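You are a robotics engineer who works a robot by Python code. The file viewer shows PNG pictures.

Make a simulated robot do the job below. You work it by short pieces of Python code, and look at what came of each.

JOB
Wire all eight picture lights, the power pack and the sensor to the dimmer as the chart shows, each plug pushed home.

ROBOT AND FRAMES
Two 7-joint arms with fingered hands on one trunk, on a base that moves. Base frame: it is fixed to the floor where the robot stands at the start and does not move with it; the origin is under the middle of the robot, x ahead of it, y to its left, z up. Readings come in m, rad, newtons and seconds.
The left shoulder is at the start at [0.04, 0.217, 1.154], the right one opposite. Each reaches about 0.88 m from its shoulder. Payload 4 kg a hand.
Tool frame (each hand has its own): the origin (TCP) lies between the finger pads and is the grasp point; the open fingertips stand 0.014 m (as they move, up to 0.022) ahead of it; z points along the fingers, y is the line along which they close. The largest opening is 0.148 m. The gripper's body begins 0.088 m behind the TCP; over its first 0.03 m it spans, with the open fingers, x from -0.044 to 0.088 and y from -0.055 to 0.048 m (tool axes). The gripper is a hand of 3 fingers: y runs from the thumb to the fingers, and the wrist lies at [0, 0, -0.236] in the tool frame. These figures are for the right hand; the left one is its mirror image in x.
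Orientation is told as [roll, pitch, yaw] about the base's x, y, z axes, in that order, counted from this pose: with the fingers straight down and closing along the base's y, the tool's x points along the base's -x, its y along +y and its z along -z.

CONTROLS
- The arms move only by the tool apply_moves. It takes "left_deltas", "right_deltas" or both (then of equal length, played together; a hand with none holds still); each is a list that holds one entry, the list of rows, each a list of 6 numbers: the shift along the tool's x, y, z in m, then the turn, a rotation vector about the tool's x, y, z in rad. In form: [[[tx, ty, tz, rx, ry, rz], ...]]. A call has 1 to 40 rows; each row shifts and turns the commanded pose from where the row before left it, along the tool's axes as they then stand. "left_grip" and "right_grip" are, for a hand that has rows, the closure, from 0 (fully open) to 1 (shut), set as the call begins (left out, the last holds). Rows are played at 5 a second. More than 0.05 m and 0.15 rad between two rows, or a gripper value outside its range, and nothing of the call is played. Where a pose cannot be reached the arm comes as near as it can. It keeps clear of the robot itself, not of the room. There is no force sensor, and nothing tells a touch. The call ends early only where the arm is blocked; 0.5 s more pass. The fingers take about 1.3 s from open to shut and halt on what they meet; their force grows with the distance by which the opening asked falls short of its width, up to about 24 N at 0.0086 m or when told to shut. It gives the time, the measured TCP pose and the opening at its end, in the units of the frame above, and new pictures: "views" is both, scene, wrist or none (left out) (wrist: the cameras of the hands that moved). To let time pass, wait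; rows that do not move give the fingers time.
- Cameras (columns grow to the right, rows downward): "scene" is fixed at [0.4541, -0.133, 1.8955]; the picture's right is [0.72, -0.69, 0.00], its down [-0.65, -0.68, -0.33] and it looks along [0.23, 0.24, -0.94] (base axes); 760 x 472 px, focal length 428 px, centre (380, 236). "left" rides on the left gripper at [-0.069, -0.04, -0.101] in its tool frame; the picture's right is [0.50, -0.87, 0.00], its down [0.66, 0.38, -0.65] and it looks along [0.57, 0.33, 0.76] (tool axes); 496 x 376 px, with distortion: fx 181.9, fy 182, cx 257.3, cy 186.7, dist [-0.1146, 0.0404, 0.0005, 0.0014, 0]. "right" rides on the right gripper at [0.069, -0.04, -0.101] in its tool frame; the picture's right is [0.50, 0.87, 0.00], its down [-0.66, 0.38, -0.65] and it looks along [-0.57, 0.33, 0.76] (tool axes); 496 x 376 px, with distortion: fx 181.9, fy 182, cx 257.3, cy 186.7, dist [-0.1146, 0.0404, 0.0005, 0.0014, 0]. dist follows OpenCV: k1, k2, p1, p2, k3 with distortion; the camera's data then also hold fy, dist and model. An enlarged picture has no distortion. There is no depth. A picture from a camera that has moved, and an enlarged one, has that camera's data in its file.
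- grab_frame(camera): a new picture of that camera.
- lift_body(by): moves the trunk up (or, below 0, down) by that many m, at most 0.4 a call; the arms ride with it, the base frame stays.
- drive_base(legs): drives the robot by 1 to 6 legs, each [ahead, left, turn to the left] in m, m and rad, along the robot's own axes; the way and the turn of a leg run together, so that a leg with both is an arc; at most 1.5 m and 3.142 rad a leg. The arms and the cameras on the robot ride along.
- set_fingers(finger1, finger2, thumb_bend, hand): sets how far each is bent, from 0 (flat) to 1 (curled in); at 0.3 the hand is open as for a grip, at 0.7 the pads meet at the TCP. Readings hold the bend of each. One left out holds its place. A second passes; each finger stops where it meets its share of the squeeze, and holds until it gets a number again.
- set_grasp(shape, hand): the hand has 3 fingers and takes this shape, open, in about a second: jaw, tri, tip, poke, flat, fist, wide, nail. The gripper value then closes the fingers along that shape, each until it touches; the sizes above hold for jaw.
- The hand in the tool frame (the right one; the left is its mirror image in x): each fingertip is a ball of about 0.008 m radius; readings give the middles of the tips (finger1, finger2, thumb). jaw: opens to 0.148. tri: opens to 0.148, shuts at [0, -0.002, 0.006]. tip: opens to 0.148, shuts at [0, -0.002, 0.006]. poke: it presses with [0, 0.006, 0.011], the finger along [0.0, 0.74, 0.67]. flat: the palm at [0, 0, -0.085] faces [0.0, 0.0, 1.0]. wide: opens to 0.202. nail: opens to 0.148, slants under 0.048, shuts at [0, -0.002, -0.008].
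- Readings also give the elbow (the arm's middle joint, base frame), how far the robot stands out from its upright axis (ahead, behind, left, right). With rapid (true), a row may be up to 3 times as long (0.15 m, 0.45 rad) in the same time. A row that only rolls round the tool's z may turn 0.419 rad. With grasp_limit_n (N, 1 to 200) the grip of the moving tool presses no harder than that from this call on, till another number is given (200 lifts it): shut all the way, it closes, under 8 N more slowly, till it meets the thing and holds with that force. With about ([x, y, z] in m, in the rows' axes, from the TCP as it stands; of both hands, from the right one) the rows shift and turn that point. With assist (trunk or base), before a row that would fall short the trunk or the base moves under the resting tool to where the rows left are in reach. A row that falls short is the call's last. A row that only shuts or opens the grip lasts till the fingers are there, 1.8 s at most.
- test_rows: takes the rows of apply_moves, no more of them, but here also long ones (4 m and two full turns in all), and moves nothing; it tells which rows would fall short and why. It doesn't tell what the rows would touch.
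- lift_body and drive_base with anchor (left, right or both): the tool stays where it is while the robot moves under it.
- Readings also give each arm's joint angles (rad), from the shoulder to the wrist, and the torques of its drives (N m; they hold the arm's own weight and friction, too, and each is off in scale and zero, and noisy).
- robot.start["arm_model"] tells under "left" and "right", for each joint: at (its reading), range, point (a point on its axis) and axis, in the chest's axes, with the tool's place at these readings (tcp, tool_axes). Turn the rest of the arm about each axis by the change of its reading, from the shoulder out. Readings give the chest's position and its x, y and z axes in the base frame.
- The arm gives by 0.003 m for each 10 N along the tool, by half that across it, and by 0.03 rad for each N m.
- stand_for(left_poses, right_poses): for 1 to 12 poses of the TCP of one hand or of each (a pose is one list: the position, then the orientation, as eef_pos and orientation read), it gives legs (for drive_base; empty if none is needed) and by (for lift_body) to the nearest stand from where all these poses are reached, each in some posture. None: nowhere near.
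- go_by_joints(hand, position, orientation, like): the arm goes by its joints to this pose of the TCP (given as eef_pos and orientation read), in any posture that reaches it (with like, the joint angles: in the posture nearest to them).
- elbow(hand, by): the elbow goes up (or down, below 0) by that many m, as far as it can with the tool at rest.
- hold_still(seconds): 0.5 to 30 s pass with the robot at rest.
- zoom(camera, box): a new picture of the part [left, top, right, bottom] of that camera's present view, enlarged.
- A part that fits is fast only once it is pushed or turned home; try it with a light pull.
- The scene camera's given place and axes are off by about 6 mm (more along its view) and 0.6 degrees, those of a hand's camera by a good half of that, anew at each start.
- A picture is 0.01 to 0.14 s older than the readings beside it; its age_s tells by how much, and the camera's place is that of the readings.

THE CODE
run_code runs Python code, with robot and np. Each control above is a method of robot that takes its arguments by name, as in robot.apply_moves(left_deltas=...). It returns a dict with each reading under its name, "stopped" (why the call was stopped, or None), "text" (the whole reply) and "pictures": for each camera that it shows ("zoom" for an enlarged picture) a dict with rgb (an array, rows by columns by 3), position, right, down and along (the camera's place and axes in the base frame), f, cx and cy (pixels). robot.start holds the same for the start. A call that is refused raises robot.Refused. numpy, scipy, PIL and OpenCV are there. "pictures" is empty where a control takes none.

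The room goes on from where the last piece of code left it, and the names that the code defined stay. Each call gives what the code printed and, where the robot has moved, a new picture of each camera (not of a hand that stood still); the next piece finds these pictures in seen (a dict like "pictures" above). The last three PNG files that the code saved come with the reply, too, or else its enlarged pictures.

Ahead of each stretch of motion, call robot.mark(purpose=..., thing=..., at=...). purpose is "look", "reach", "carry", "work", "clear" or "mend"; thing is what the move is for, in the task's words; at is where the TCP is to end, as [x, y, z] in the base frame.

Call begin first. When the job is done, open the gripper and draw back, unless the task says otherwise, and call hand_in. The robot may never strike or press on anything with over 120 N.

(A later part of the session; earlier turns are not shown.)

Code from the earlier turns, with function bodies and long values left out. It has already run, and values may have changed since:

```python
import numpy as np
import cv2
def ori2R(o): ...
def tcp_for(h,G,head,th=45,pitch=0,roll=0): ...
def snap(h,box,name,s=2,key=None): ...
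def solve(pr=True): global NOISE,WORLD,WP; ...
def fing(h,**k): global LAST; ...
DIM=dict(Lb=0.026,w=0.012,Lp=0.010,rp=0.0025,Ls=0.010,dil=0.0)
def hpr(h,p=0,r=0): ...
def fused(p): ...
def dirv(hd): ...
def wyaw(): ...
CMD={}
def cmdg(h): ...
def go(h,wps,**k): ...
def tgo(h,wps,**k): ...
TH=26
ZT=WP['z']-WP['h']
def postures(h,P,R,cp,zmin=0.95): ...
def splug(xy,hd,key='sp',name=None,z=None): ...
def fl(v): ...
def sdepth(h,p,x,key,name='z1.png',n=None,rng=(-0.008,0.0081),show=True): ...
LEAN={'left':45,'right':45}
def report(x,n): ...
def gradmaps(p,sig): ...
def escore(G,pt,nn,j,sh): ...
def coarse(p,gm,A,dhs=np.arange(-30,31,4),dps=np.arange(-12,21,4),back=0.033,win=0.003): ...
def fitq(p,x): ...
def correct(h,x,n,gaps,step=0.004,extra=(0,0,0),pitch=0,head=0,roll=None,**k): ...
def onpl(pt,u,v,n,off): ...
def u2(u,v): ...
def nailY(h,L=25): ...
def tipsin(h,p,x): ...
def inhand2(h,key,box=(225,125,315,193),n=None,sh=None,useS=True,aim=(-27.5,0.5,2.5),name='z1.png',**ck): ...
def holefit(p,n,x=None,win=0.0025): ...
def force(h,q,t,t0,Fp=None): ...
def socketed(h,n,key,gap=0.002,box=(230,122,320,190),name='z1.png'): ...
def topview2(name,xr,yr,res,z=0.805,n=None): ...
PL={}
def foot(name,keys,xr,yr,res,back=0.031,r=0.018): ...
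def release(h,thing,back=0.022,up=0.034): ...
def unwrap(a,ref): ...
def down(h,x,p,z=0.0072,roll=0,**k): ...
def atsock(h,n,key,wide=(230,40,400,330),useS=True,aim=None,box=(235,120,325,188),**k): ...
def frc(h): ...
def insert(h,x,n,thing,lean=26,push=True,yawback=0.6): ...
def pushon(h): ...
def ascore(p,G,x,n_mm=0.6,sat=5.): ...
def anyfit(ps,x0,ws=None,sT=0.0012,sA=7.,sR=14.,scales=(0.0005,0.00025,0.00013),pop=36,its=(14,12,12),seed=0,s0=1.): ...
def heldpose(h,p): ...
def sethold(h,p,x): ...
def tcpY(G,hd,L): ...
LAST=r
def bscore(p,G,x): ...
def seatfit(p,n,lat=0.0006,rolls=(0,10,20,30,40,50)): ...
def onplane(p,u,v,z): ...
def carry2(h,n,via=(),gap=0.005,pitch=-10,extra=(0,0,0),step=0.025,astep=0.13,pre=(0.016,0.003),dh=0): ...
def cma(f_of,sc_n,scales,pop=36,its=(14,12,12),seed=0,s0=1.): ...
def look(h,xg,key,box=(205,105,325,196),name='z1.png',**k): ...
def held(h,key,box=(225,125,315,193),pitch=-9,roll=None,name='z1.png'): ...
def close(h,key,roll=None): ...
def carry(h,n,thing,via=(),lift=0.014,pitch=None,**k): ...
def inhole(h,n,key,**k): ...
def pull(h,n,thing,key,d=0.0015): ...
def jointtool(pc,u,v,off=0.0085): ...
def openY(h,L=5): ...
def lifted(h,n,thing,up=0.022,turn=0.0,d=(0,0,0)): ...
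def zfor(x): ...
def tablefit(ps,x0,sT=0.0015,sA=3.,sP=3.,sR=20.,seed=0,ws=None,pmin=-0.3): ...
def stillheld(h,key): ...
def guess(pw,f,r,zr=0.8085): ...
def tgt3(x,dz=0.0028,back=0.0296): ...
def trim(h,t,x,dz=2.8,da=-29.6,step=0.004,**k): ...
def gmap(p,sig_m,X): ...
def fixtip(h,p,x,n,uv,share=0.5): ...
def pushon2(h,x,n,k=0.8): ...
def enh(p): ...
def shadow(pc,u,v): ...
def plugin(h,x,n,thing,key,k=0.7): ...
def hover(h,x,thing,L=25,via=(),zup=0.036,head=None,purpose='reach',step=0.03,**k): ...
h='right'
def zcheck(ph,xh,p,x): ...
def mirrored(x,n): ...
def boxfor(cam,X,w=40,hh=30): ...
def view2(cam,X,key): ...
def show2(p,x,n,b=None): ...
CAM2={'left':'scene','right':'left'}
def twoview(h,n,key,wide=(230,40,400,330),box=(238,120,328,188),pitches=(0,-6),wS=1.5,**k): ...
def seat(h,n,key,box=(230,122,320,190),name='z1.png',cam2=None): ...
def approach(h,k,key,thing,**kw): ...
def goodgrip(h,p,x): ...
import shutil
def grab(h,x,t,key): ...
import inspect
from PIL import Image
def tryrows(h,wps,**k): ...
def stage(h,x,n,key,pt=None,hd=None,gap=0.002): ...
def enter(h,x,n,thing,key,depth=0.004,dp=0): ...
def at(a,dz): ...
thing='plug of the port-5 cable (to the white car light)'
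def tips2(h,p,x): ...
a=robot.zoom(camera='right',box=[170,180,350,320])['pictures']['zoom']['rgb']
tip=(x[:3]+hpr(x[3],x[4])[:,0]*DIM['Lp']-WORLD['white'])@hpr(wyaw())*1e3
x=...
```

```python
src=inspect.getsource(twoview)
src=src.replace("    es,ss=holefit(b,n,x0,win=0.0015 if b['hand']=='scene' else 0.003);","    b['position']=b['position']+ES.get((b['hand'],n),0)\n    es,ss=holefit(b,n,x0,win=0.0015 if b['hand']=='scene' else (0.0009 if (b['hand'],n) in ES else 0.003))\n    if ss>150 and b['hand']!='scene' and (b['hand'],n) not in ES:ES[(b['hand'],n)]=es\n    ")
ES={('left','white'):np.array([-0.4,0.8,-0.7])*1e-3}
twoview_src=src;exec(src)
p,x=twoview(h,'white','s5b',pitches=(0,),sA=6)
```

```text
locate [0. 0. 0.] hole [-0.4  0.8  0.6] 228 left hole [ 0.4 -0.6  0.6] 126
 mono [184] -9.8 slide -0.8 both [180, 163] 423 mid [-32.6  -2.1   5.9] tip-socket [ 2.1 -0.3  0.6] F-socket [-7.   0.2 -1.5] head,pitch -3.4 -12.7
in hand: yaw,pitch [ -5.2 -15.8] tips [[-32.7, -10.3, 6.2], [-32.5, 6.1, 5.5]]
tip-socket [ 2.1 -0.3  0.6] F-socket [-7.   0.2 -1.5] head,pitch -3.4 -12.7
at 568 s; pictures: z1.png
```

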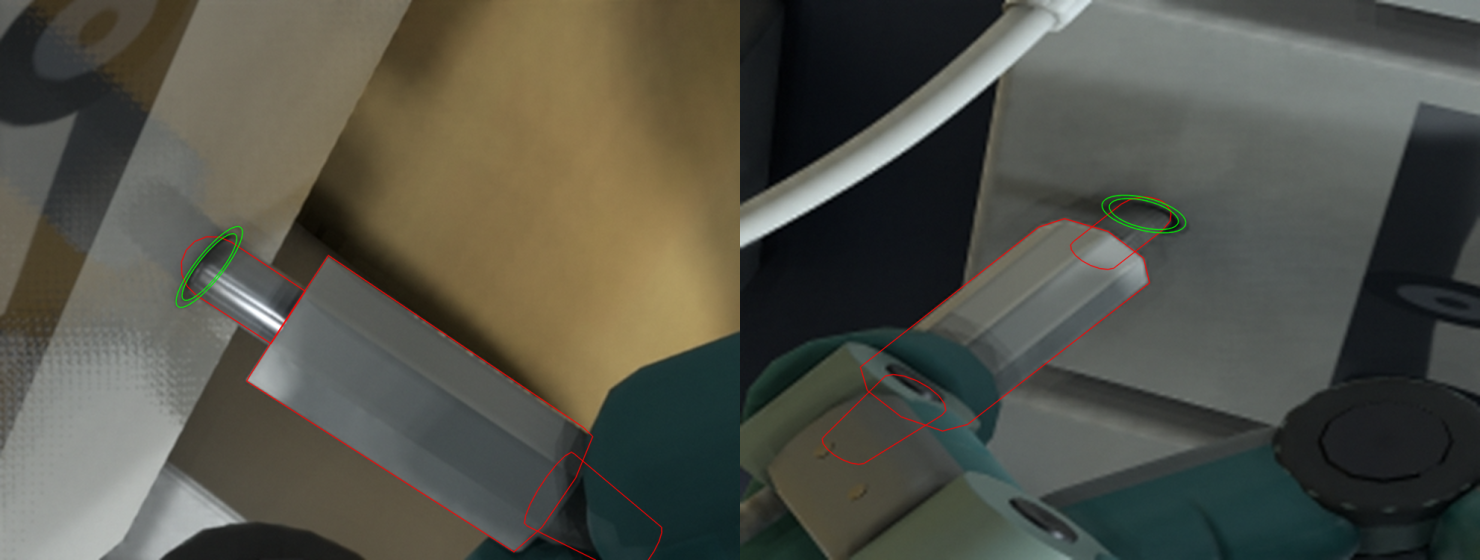

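```python
p,x=plugin(h,x,'white',thing,'s6')
```

```text
lean now 21.8 hand heading 1.7
t 569.8 None tcp [ 0.855 -0.202  0.916] meas-cmd [-1.4  2.1 -3. ] tq [27.   0.6  6.3 -3.6 -1.3 -1.2 -0.2]
[[0.007, 0.006, -0.0104], [-0.0099, 0.0037, -0.0096]]
force [ 1.7 -0.9  2. ]
locate [0. 0. 0.] hole [0.7 0.9 0.6] 169 left hole [ 0.3  0.5 -0.5] 105
 mono [179] -3.6 slide 0.4 both [173, 159] 410 mid [-33.2  -2.2   6. ] tip-socket [ 3.5  0.4 -0.7] F-socket [-5.8  0.8 -1.4] head,pitch -2.5 -4.0
in hand: yaw,pitch [-4.4 -3.2] tips [[-33.8, -10.7, 5.9], [-32.7, 6.3, 6.0]]
tip-socket [ 3.5  0.4 -0.7] F-socket [-5.8  0.8 -1.4] head,pitch -2.5 -4.0
on the axis by a slide of -0.8 tip [ 3.3 -0.1 -0. ]
tail error [ 0.  -1.7  2.6]
t 571.5 None tcp [ 0.865 -0.202  0.924] meas-cmd [-7.7  2.9 -0.7] tq [29.1 -0.2  6.7 -6.2 -2.6 -4.  -0.1]
[[0.0073, 0.0121, -0.01], [-0.0096, 0.01, -0.0092]]
force [16.5  0.2  1.8]
hand gap -0.25 103 86  left gap 0.25 97 86
at 572 s; pictures: scene, right, z0.png, z1.png
```

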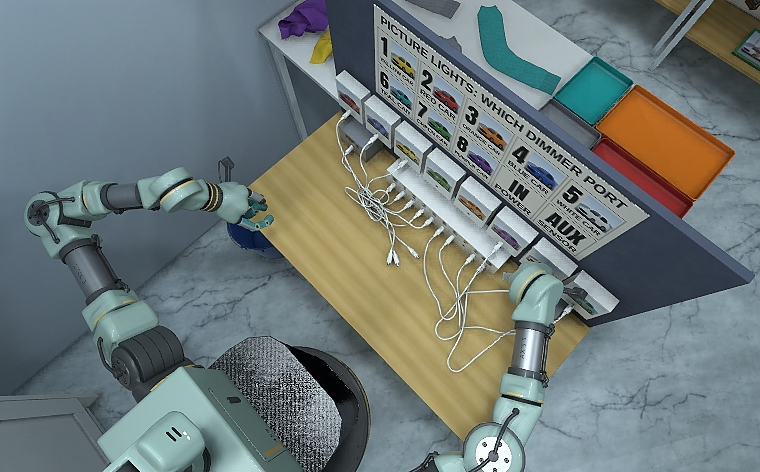

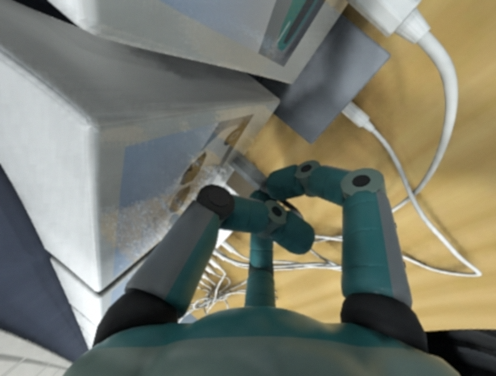

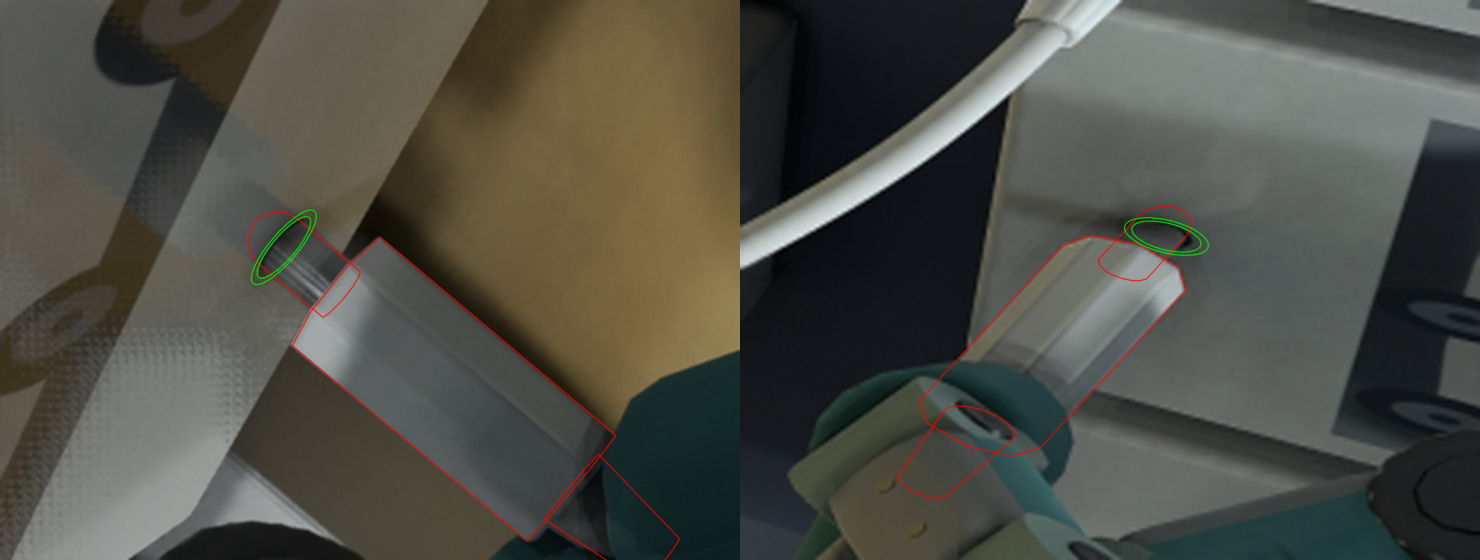

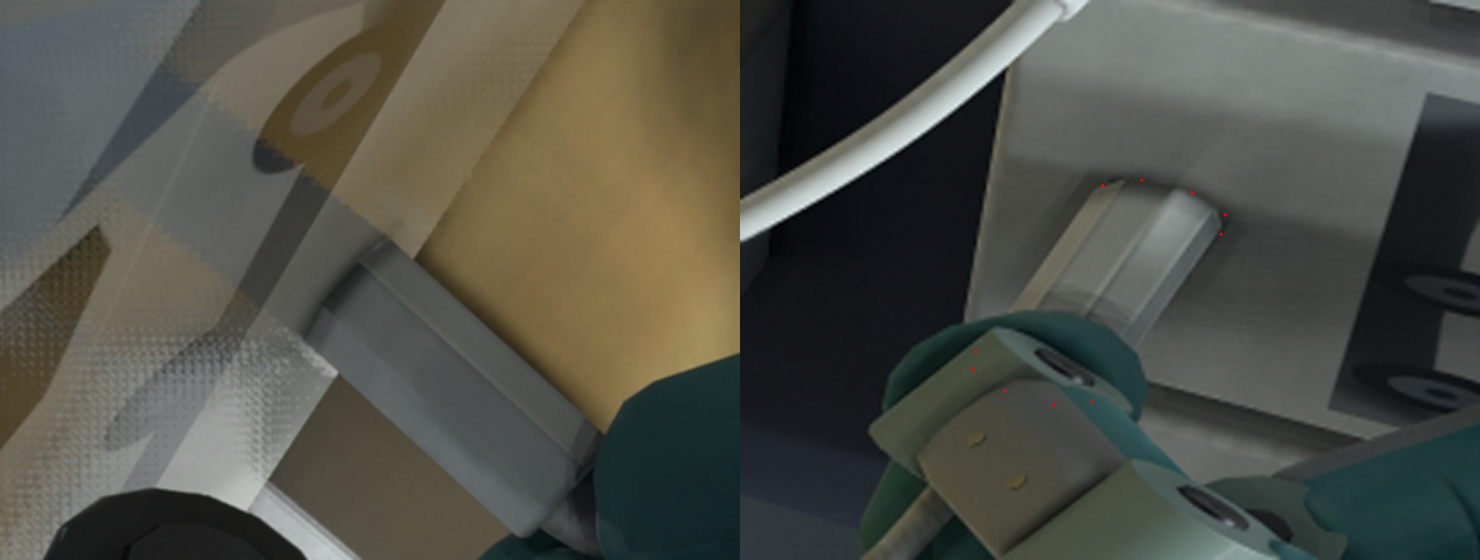

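```python
im=pull(h,'white',thing,'s7')
ims=[]
for k,xy,hd in[('E1',(0.746,0.038),-90),('F1',(0.68,0.078),-148),('F2',(0.695,0.06),-122)]:
    PL[k],im=splug(xy,hd,key='s'+k);ims.append(cv2.resize(im,(466,400)))
Image.fromarray(np.hstack(ims)).save('z0.png')
foot('top.png',['E1','F1','F2'],(0.60,0.90),(-0.06,0.36),0.0003,back=0.030,r=0.015)
```

```text
t 572.5 None tcp [ 0.861 -0.203  0.919] meas-cmd [ 3.3  3.  -1.6] tq [26.6  1.4  5.5 -2.4 -0.8 -0.  -0.1]
force [-5.1 -2.1  2.4]
hand gap -0.5 124 103  left gap 0.25 97 75
scene plug [0.7454, 0.0391, 0.8074, -91.8739, 0.0, 6.2754] (0.27, [137])
scene plug [0.6811, 0.0789, 0.8074, -145.9202, 0.0, 4.6631] (0.52, [116])
scene plug [0.6949, 0.0613, 0.8074, -118.4618, 0.0, 1.6784] (0.37, [118])
at 573 s; pictures: scene, right, z1.png, z0.png, top.png
```

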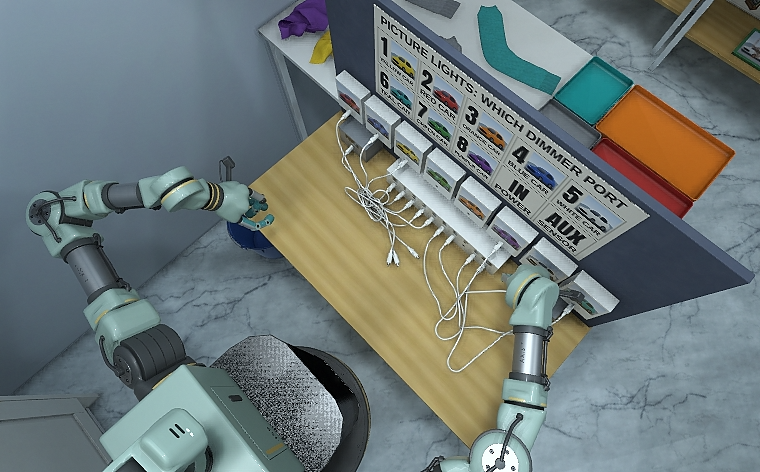

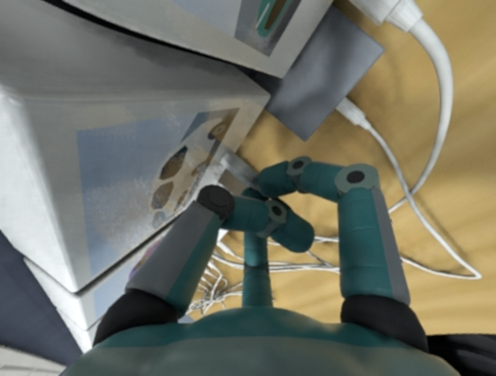

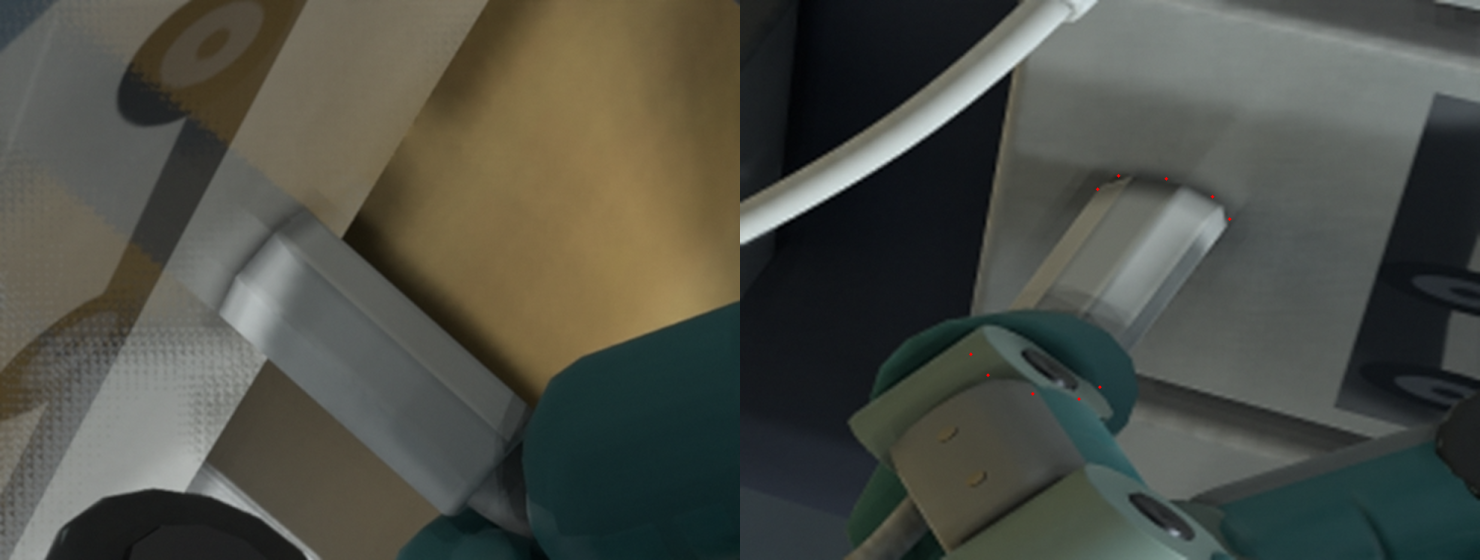

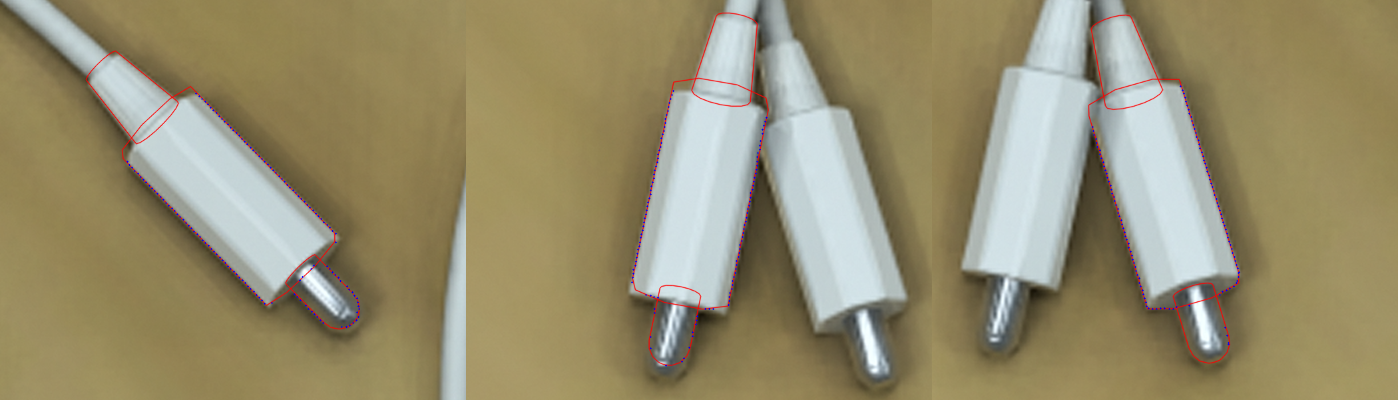

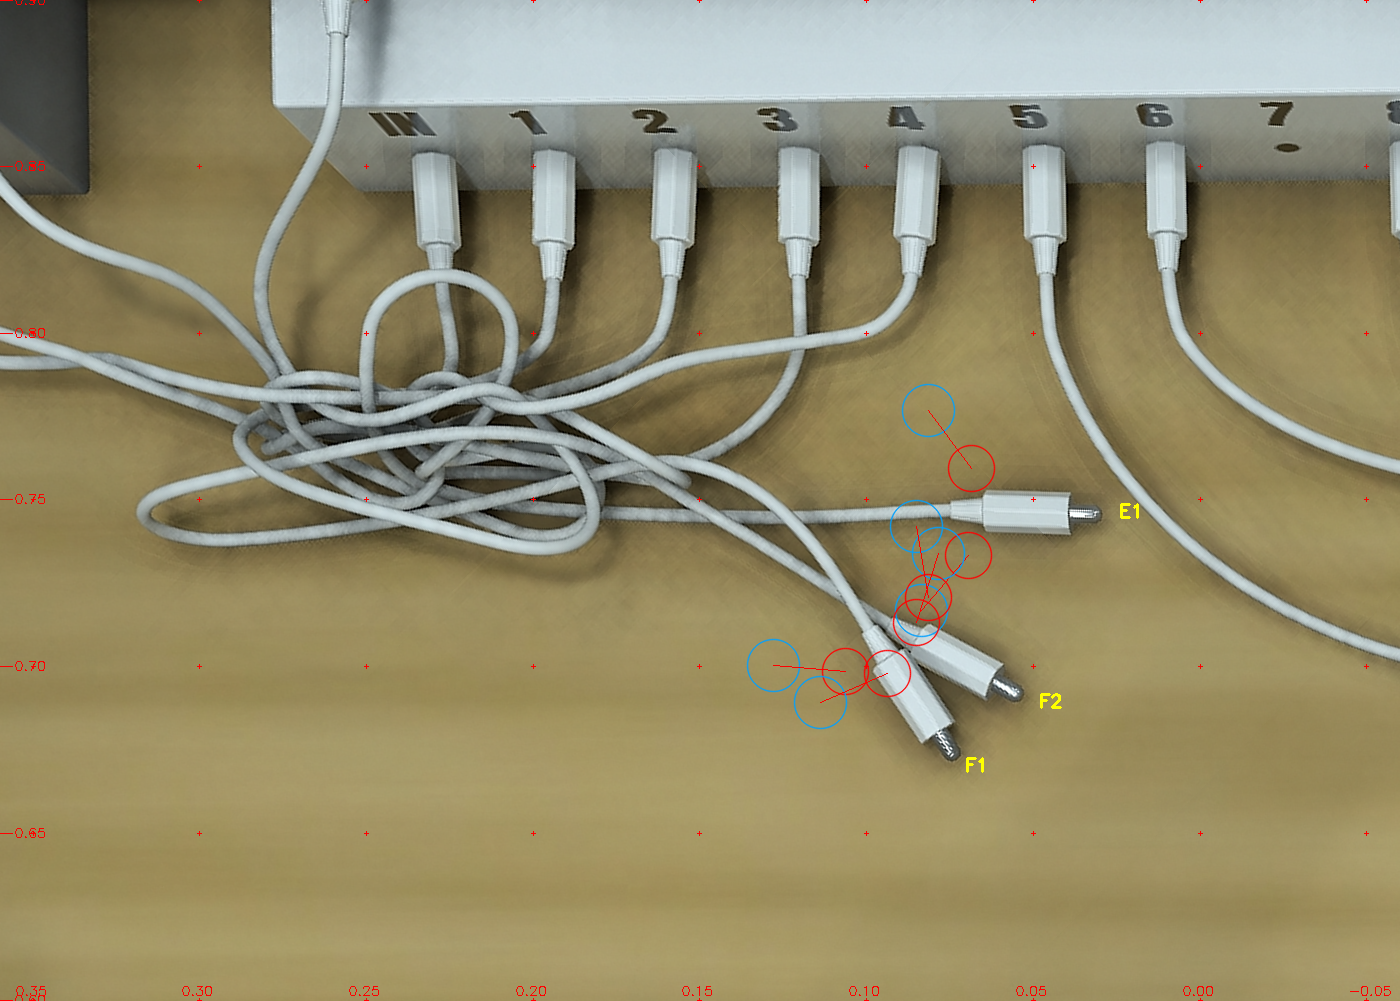

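```python
topview2('top.png',(0.70,0.84),(0.10,0.34),0.00016)
b=fused(snap('left',boxfor('left',np.array([0.765,0.225,0.82]),w=52),None,s=3,key='knotl'));Image.fromarray(b['rgb']).save('z0.png');print(b['rgb'].shape,b['position'])
c=fused(snap('right',boxfor('right',np.array([0.765,0.225,0.82]),w=40),None,s=3,key='knotr'));Image.fromarray(c['rgb']).save('z1.png')
```

```text
(1125, 1488, 3) [0.538 0.437 1.029]
at 573 s; pictures: top.png, z0.png, z1.png
```

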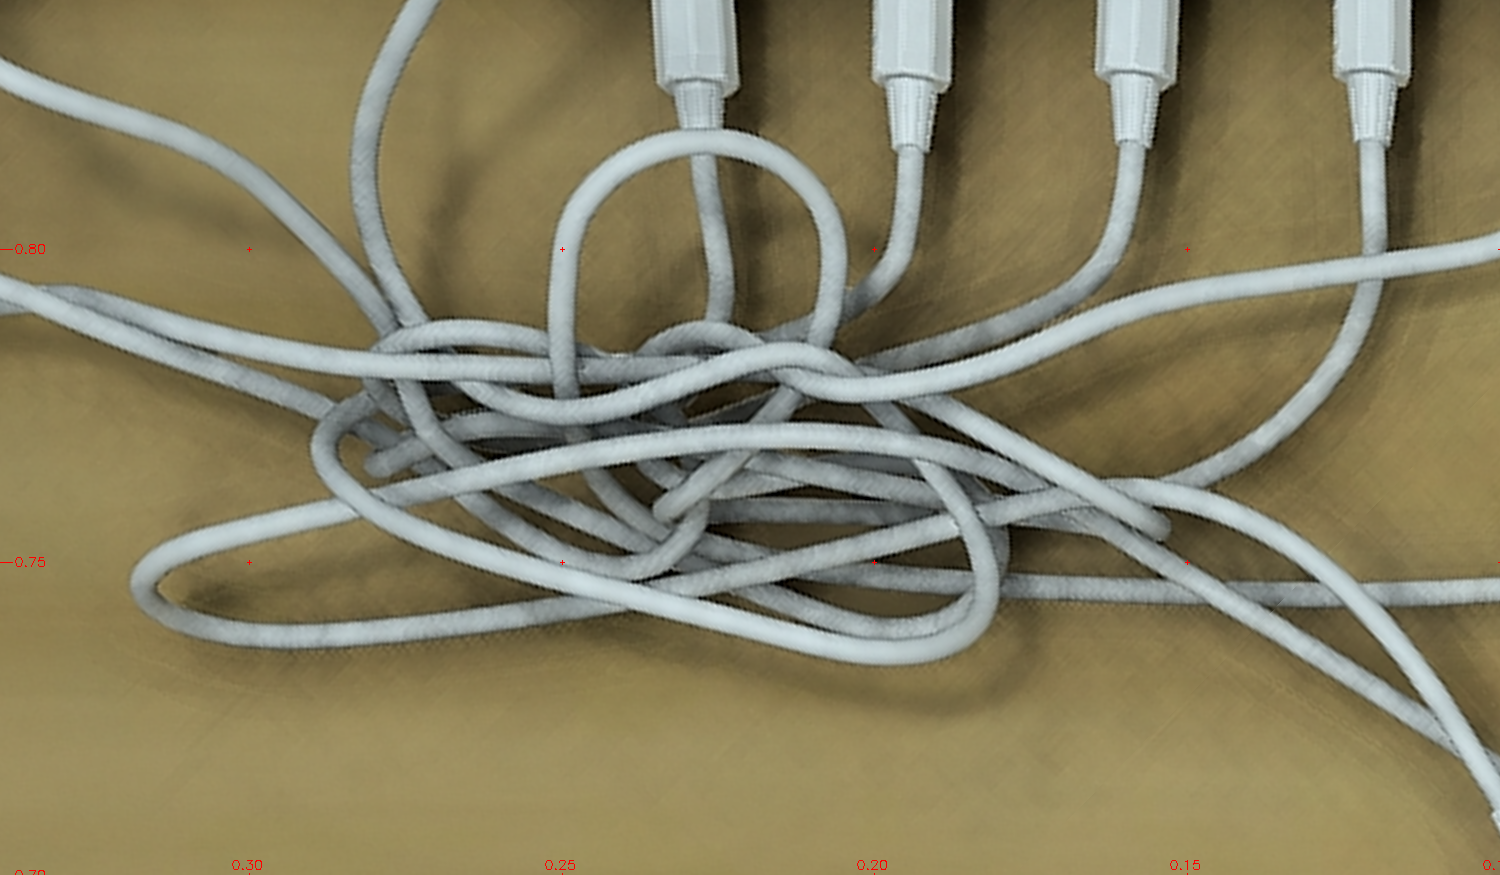

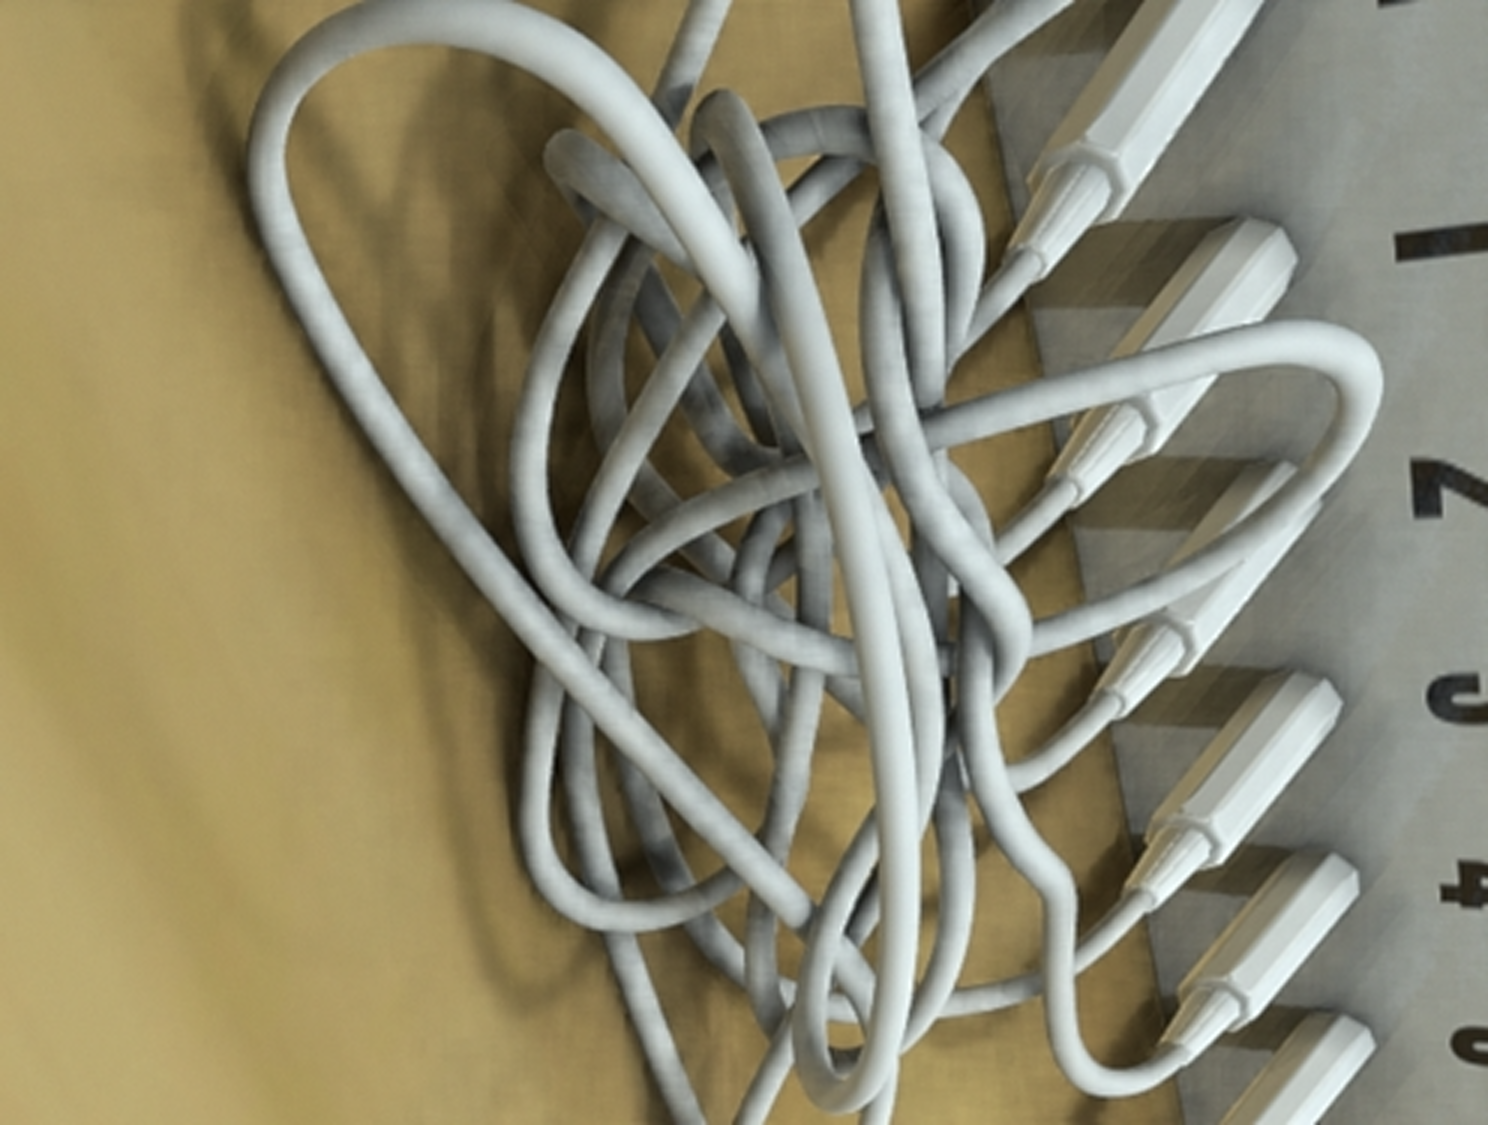

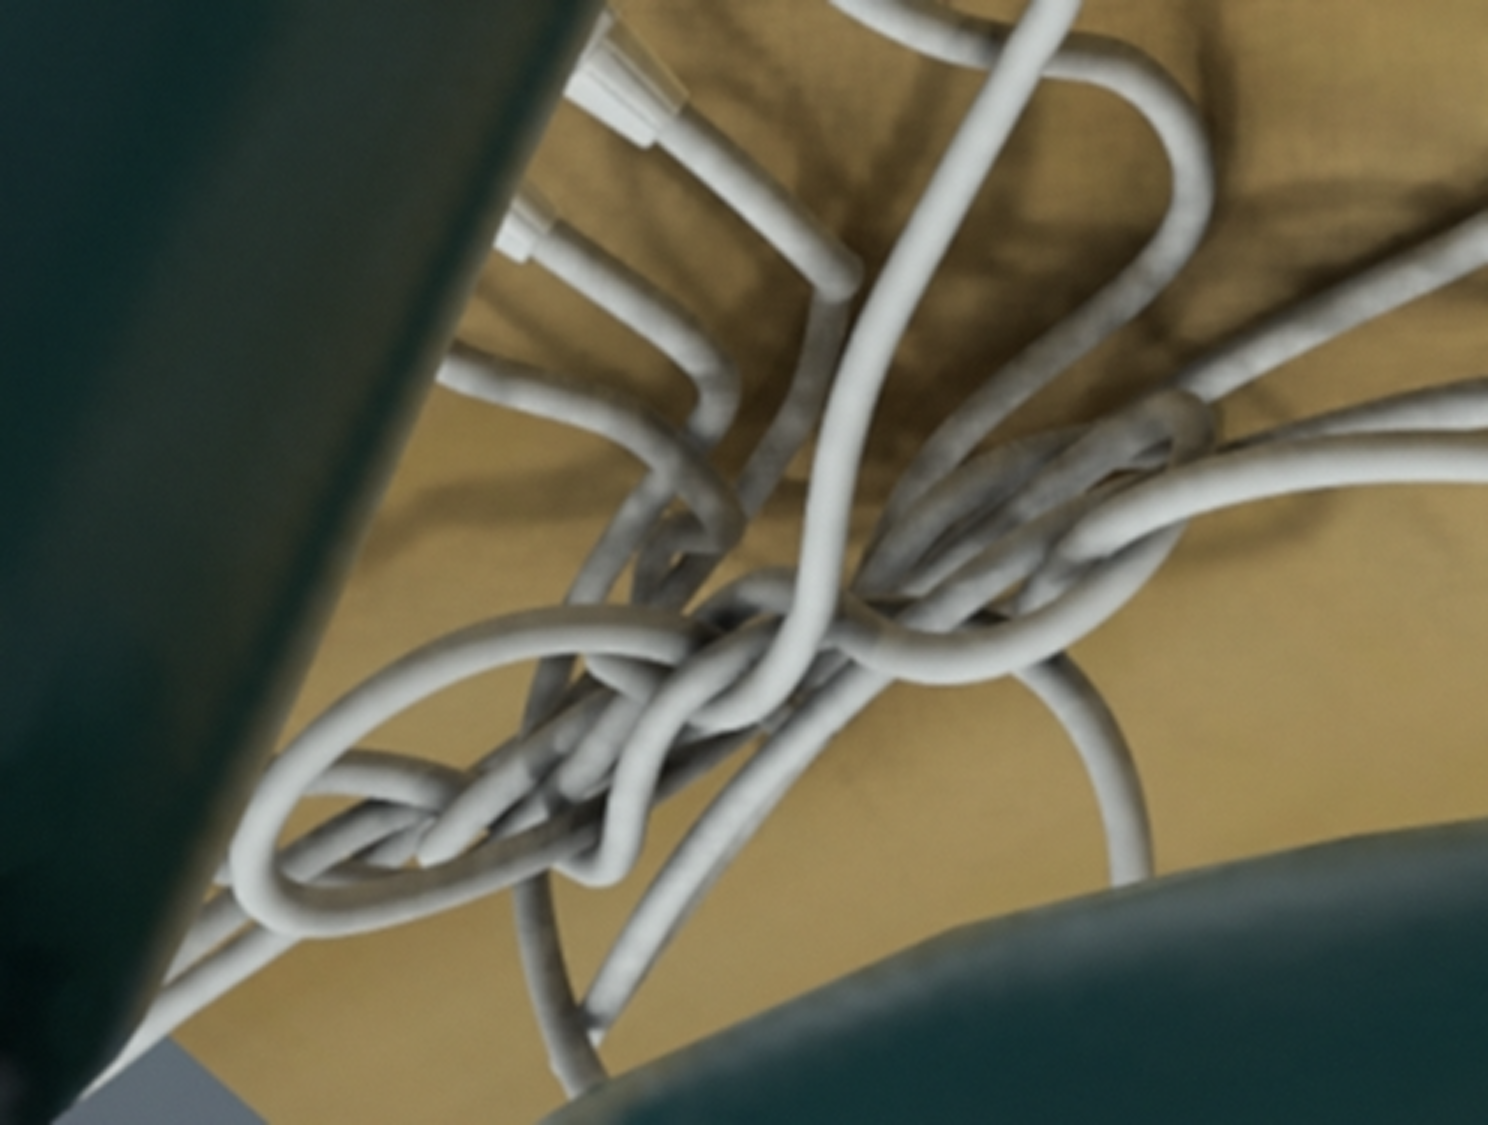

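```python
Pl,Rl=CMD['left'];print(Pl,Rl.round(2),cmdg('left'),LEAN)
M=np.diag([1,-1,1]);Rr=M@Rl@np.diag([-1,1,1]);print(np.linalg.det(Rr))
def camview(h,P,R,pts):
    s=1 if h=='right' else -1
    c=P+R@np.array([0.069*s,-0.04,-0.101]);rt=R@np.array([0.5,0.87*s,0]);dn=R@np.array([-0.66*s,0.38,-0.65]);al=R@np.array([-0.57*s,0.33,0.76])
    out={}
    for n in pts:
        d=WORLD[n]-c;a,b_=d@rt/(d@al),d@dn/(d@al);r2=a*a+b_*b_;k=1-0.1146*r2+0.0404*r2*r2;out[n]=(round(257+182*a*k),round(187+182*b_*k),round(float(np.linalg.norm(d)),2))
    return c.round(3),out
print(camview('left',Pl,Rl,['5','7','white','teal']))
for Pr in([0.56,-0.27,0.945],[0.60,-0.30,0.95]):print(camview('right',np.array(Pr),Rr,['7','orange','green','4','IN']))
a=robot.grab_frame(camera='left')['pictures']['left']['rgb'];Image.fromarray(a).resize((992,752),Image.LANCZOS).save('z0.png')
```

```text
[0.54  0.356 0.935] [[-0.26 -0.83  0.49]
 [-0.96  0.15 -0.25]
 [ 0.13 -0.53 -0.83]] (array([0.529, 0.36 , 0.939]), array([-14.326,  -7.544,  -7.805])) {'left': 25, 'right': 25}
1.0000000000000044
(array([0.542, 0.442, 1.031]), {'5': (390, 116, 0.54), '7': (392, 134, 0.6), 'white': (436, 166, 0.74), 'teal': (433, 181, 0.83)})
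(array([ 0.562, -0.355,  1.041]), {'7': (138, 99, 0.48), 'orange': (76, 103, 0.5), 'green': (82, 137, 0.58), '4': (132, 131, 0.56), 'IN': (126, 161, 0.68)})
(array([ 0.602, -0.385,  1.046]), {'7': (148, 123, 0.48), 'orange': (93, 130, 0.5), 'green': (95, 157, 0.59), '4': (140, 150, 0.57), 'IN': (134, 175, 0.69)})
at 573 s; pictures: z0.png
```

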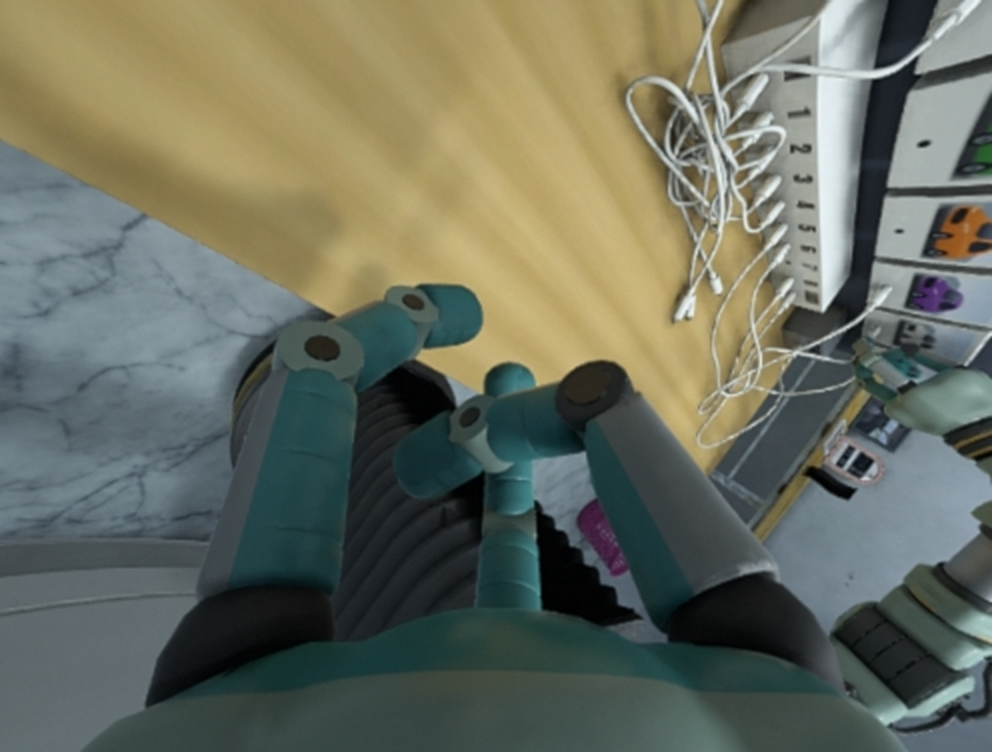

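```python
release(h,thing)
Pr=np.array([0.60,-0.29,0.955]);P0,R0=CMD[h]
robot.mark(purpose='clear',thing=thing,at=fl(Pr))
r=tgo(h,[(P0+[-0.06,-0.012,0.012],R0,0.025),(Pr,Rr,0.035)])
im=seat(None,'white','s8s',name='z2.png')
a=robot.zoom(camera='right',box=[60,80,200,186])['pictures']['zoom']['rgb'];Image.fromarray(a).resize((992,752),Image.LANCZOS).save('z0.png')
cp=np.array(LAST['chest position']);nailY('left',25)
for hd in(-110,-130,-146,-165,-185):
    P,R=tcp_for('left',np.array([0.66,0.115,0.81]),hd,TH);print(hd,postures('left',P,R,cp))
print(LAST['left_joint angles'],LAST['left_fingertips'])
```

```text
bend [0.67, 0.66, 1.0] r [0.017 0.016 0.027] z [ 0.003  0.004 -0.038] pair dist 0.0479
t 577.4 None tcp [ 0.601 -0.289  0.955] meas-cmd [0.6 0.9 0. ] tq [12.5 -5.   6.2 -1.7 -0.6 -0.2 -0.2]
scene gap 0.25 174 147
-110 {1: (0.98, array([ 1.5,  0.6, -1.5,  1.5, -1.7,  1.6, -1.6])), -1: (0.98, array([ 1.5,  0.6, -1.5,  1.5,  1.4, -1.6,  1.6]))}
-130 {1: (0.89, array([ 1.5,  0.5, -1.5,  1.3, -1.8,  1.8, -2.1])), -1: (0.89, array([ 1.5,  0.5, -1.5,  1.3,  1.4, -1.8,  1.1]))}
-146 {1: (0.6, array([ 1.6,  0.4, -1.8,  1.2, -1.6,  1.8, -2.4])), -1: (0.82, array([ 1.5,  0.4, -1.6,  1.2,  1.3, -2. ,  0.7]))}
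-165 {1: (0.19, array([ 1.7,  0.3, -2. ,  1.1, -1.5,  1.9, -2.8])), -1: (0.72, array([ 1.5,  0.3, -1.6,  1.1,  1.2, -2.1,  0.3]))}
-185 {1: (0.2, array([ 1.4,  0.2, -1.3,  1. , -2.7,  2.7,  2.8])), -1: (0.65, array([ 1.6,  0.2, -1.8,  1. ,  1.2, -2.2, -0.1]))}
[2.365, 1.548, -2.072, 2.304, -1.957, 1.44, 0.143] [[-0.0154, 0.0088, 0.0056], [0.0169, 0.0092, 0.0059], [0.0002, 0.0276, -0.0384]]
at 577 s; pictures: scene, right, z2.png, z0.png
```

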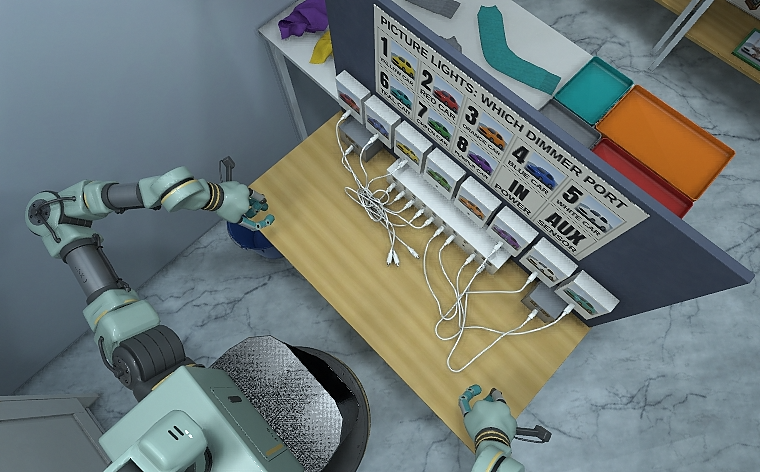

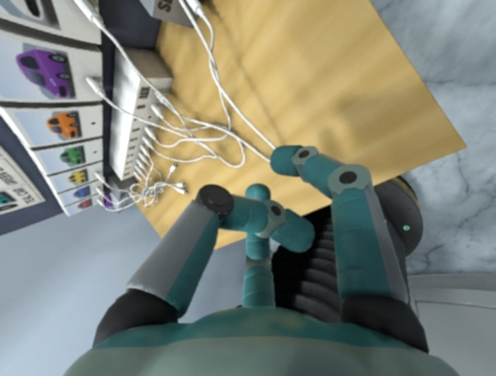

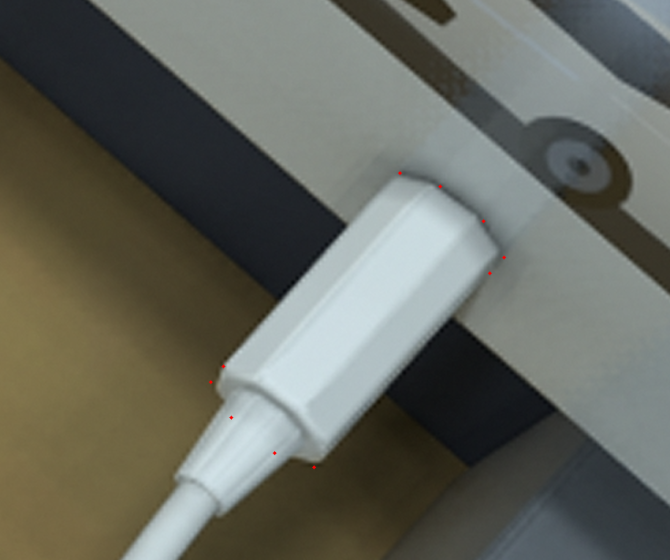

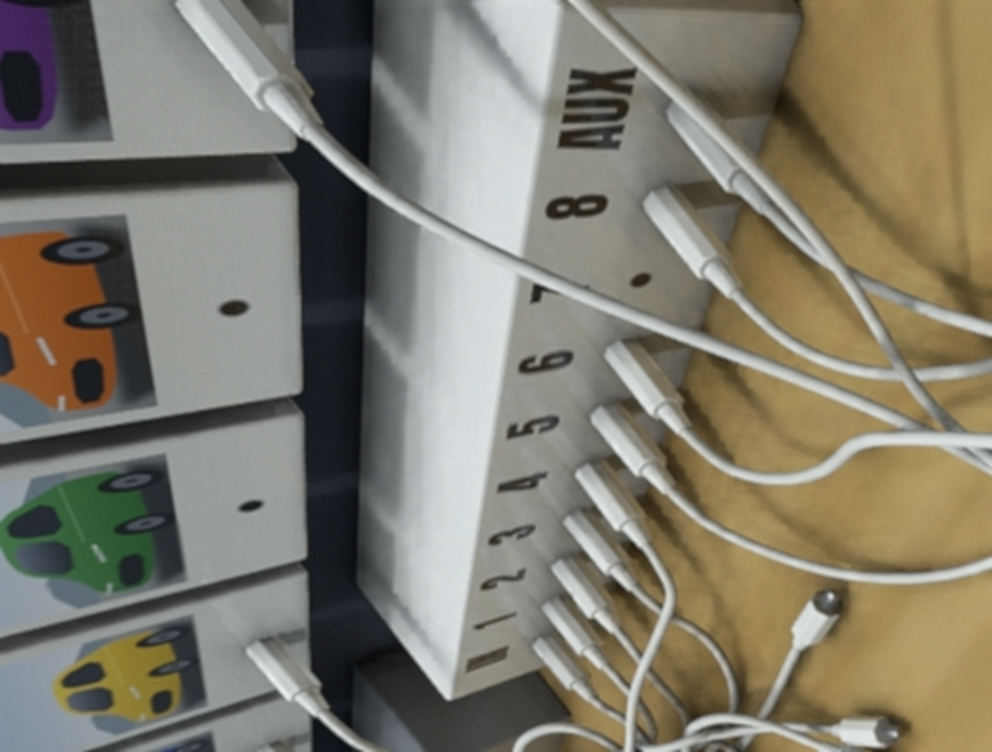

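```python
h='left';CAM2['left']='right'
thing='plug of the green-light cable'
r=fing(h,finger1=0.683,finger2=0.683);print(r[h+'_fingertips'])
openY(h,6);xg=PL['F1'];Gt=xg[:3]-0.008*dirv(xg[3]);Gt[2]=ZT+0.017
robot.mark(purpose='reach',thing=thing,at=fl(tcp_for(h,Gt,xg[3],TH)[0]))
print(cmdg(h))
r=go(h,[(np.array([0.61,0.22,0.915]),-80,0,0,0.035),(Gt+[0,0,0.035]-0.012*dirv(xg[3]),xg[3],0,0,0.03)],astep=0.14)
p,x=look(h,xg,'t1a',box=(195,95,335,201),name='z0.png',sT=0.002);tipsin(h,p,x)
p2,x2=look(h,PL['F2'],'t1b',box=(195,95,335,201),name='z1.png',sT=0.002)
```

```text
bend [0.68, 0.68, 1.0] r [0.012 0.011 0.028] z [ 0.006  0.006 -0.04 ] pair dist 0.0516
[[-0.0101, 0.0061, 0.006], [0.0096, 0.0063, 0.0059], [0.0, 0.0281, -0.0396]]
(array([0.538, 0.356, 0.926]), array([-11.498, -26.352,  -8.64 ]))
t 583.4 left stop None G [0.689 0.087 0.85 ] hpr [-50.9 -19.6  -6.1] meas-cmd mm [-8.7 -2.9 -3.3] [ 95.04 -19.59  -6.07] q [ 1.89  0.28 -2.04  1.3  -1.52  1.57 -2.14] tq [18.9  1.6  5.5 -2.9  0.1  0.   0.1]
hand plug [0.6788, 0.0766, 0.8074, -160.6374, -0.2844, 16.7763] [[64], [51]] vs guess [ -2.3  -2.3   0.  -14.7  -0.3   0. ]
tips in plug frame [[-3.0, -20.0, 36.4], [14.2, -29.5, 35.8]]
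hand plug [0.6893, 0.0709, 0.8074, -112.1781, 1.5266, -3.7809] [[57], [47]] vs guess [-5.6  9.6  0.   6.3  1.5 -0. ]
at 583 s; pictures: scene, left, z0.png, z1.png
```

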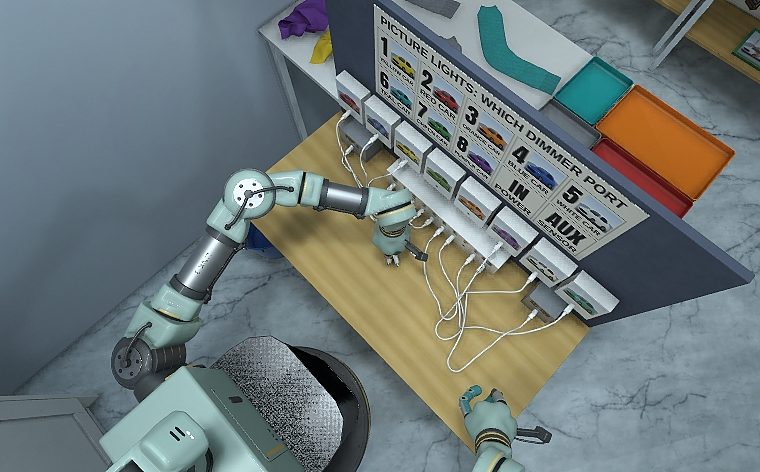

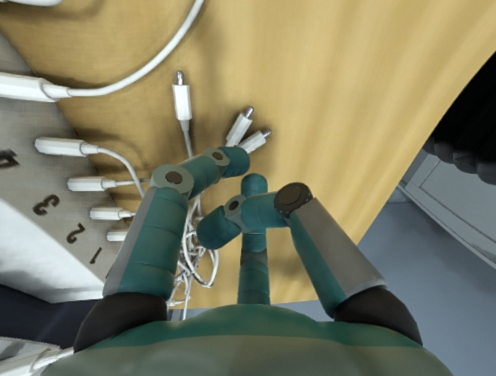

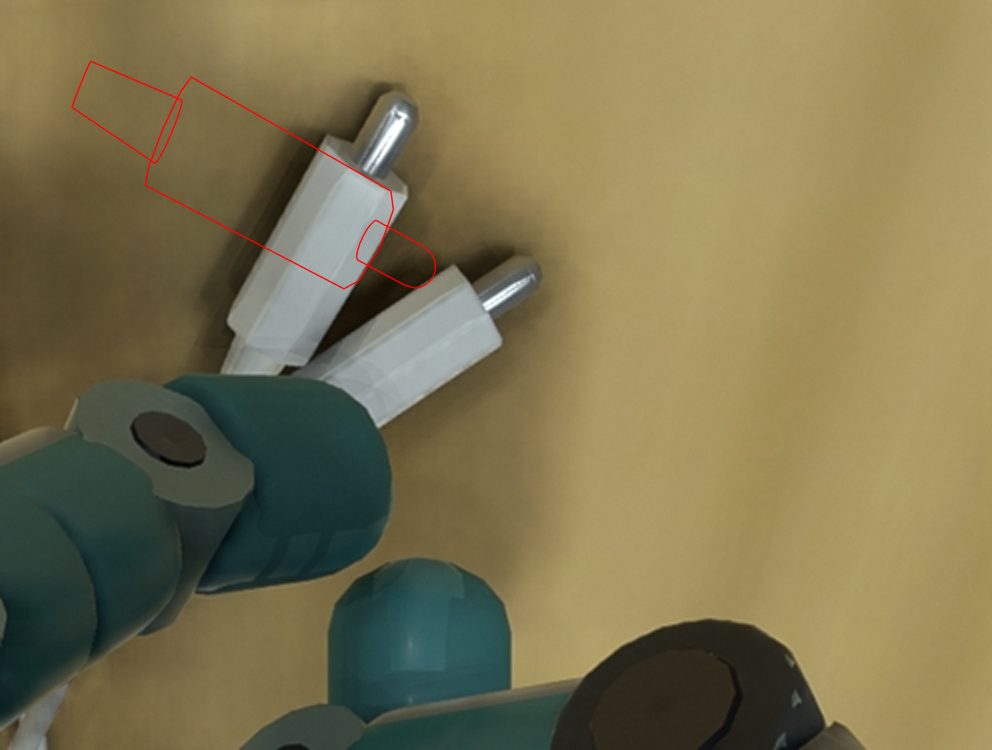

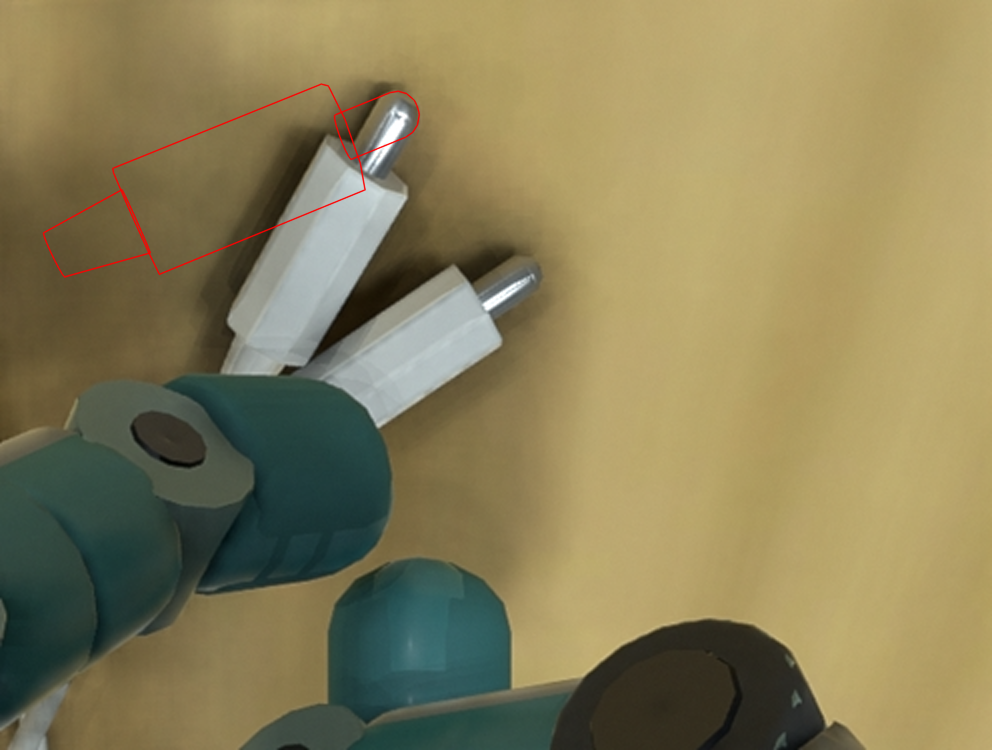

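```python
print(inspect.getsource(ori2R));print(ori2R(LAST['left_orientation']))
import types
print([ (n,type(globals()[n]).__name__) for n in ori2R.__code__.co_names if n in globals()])
```

```text
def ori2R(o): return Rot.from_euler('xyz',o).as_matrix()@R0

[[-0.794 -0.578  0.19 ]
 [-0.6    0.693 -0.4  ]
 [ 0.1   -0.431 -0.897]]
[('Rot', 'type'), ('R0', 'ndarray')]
at 583 s; pictures: none, as the robot has not moved
```

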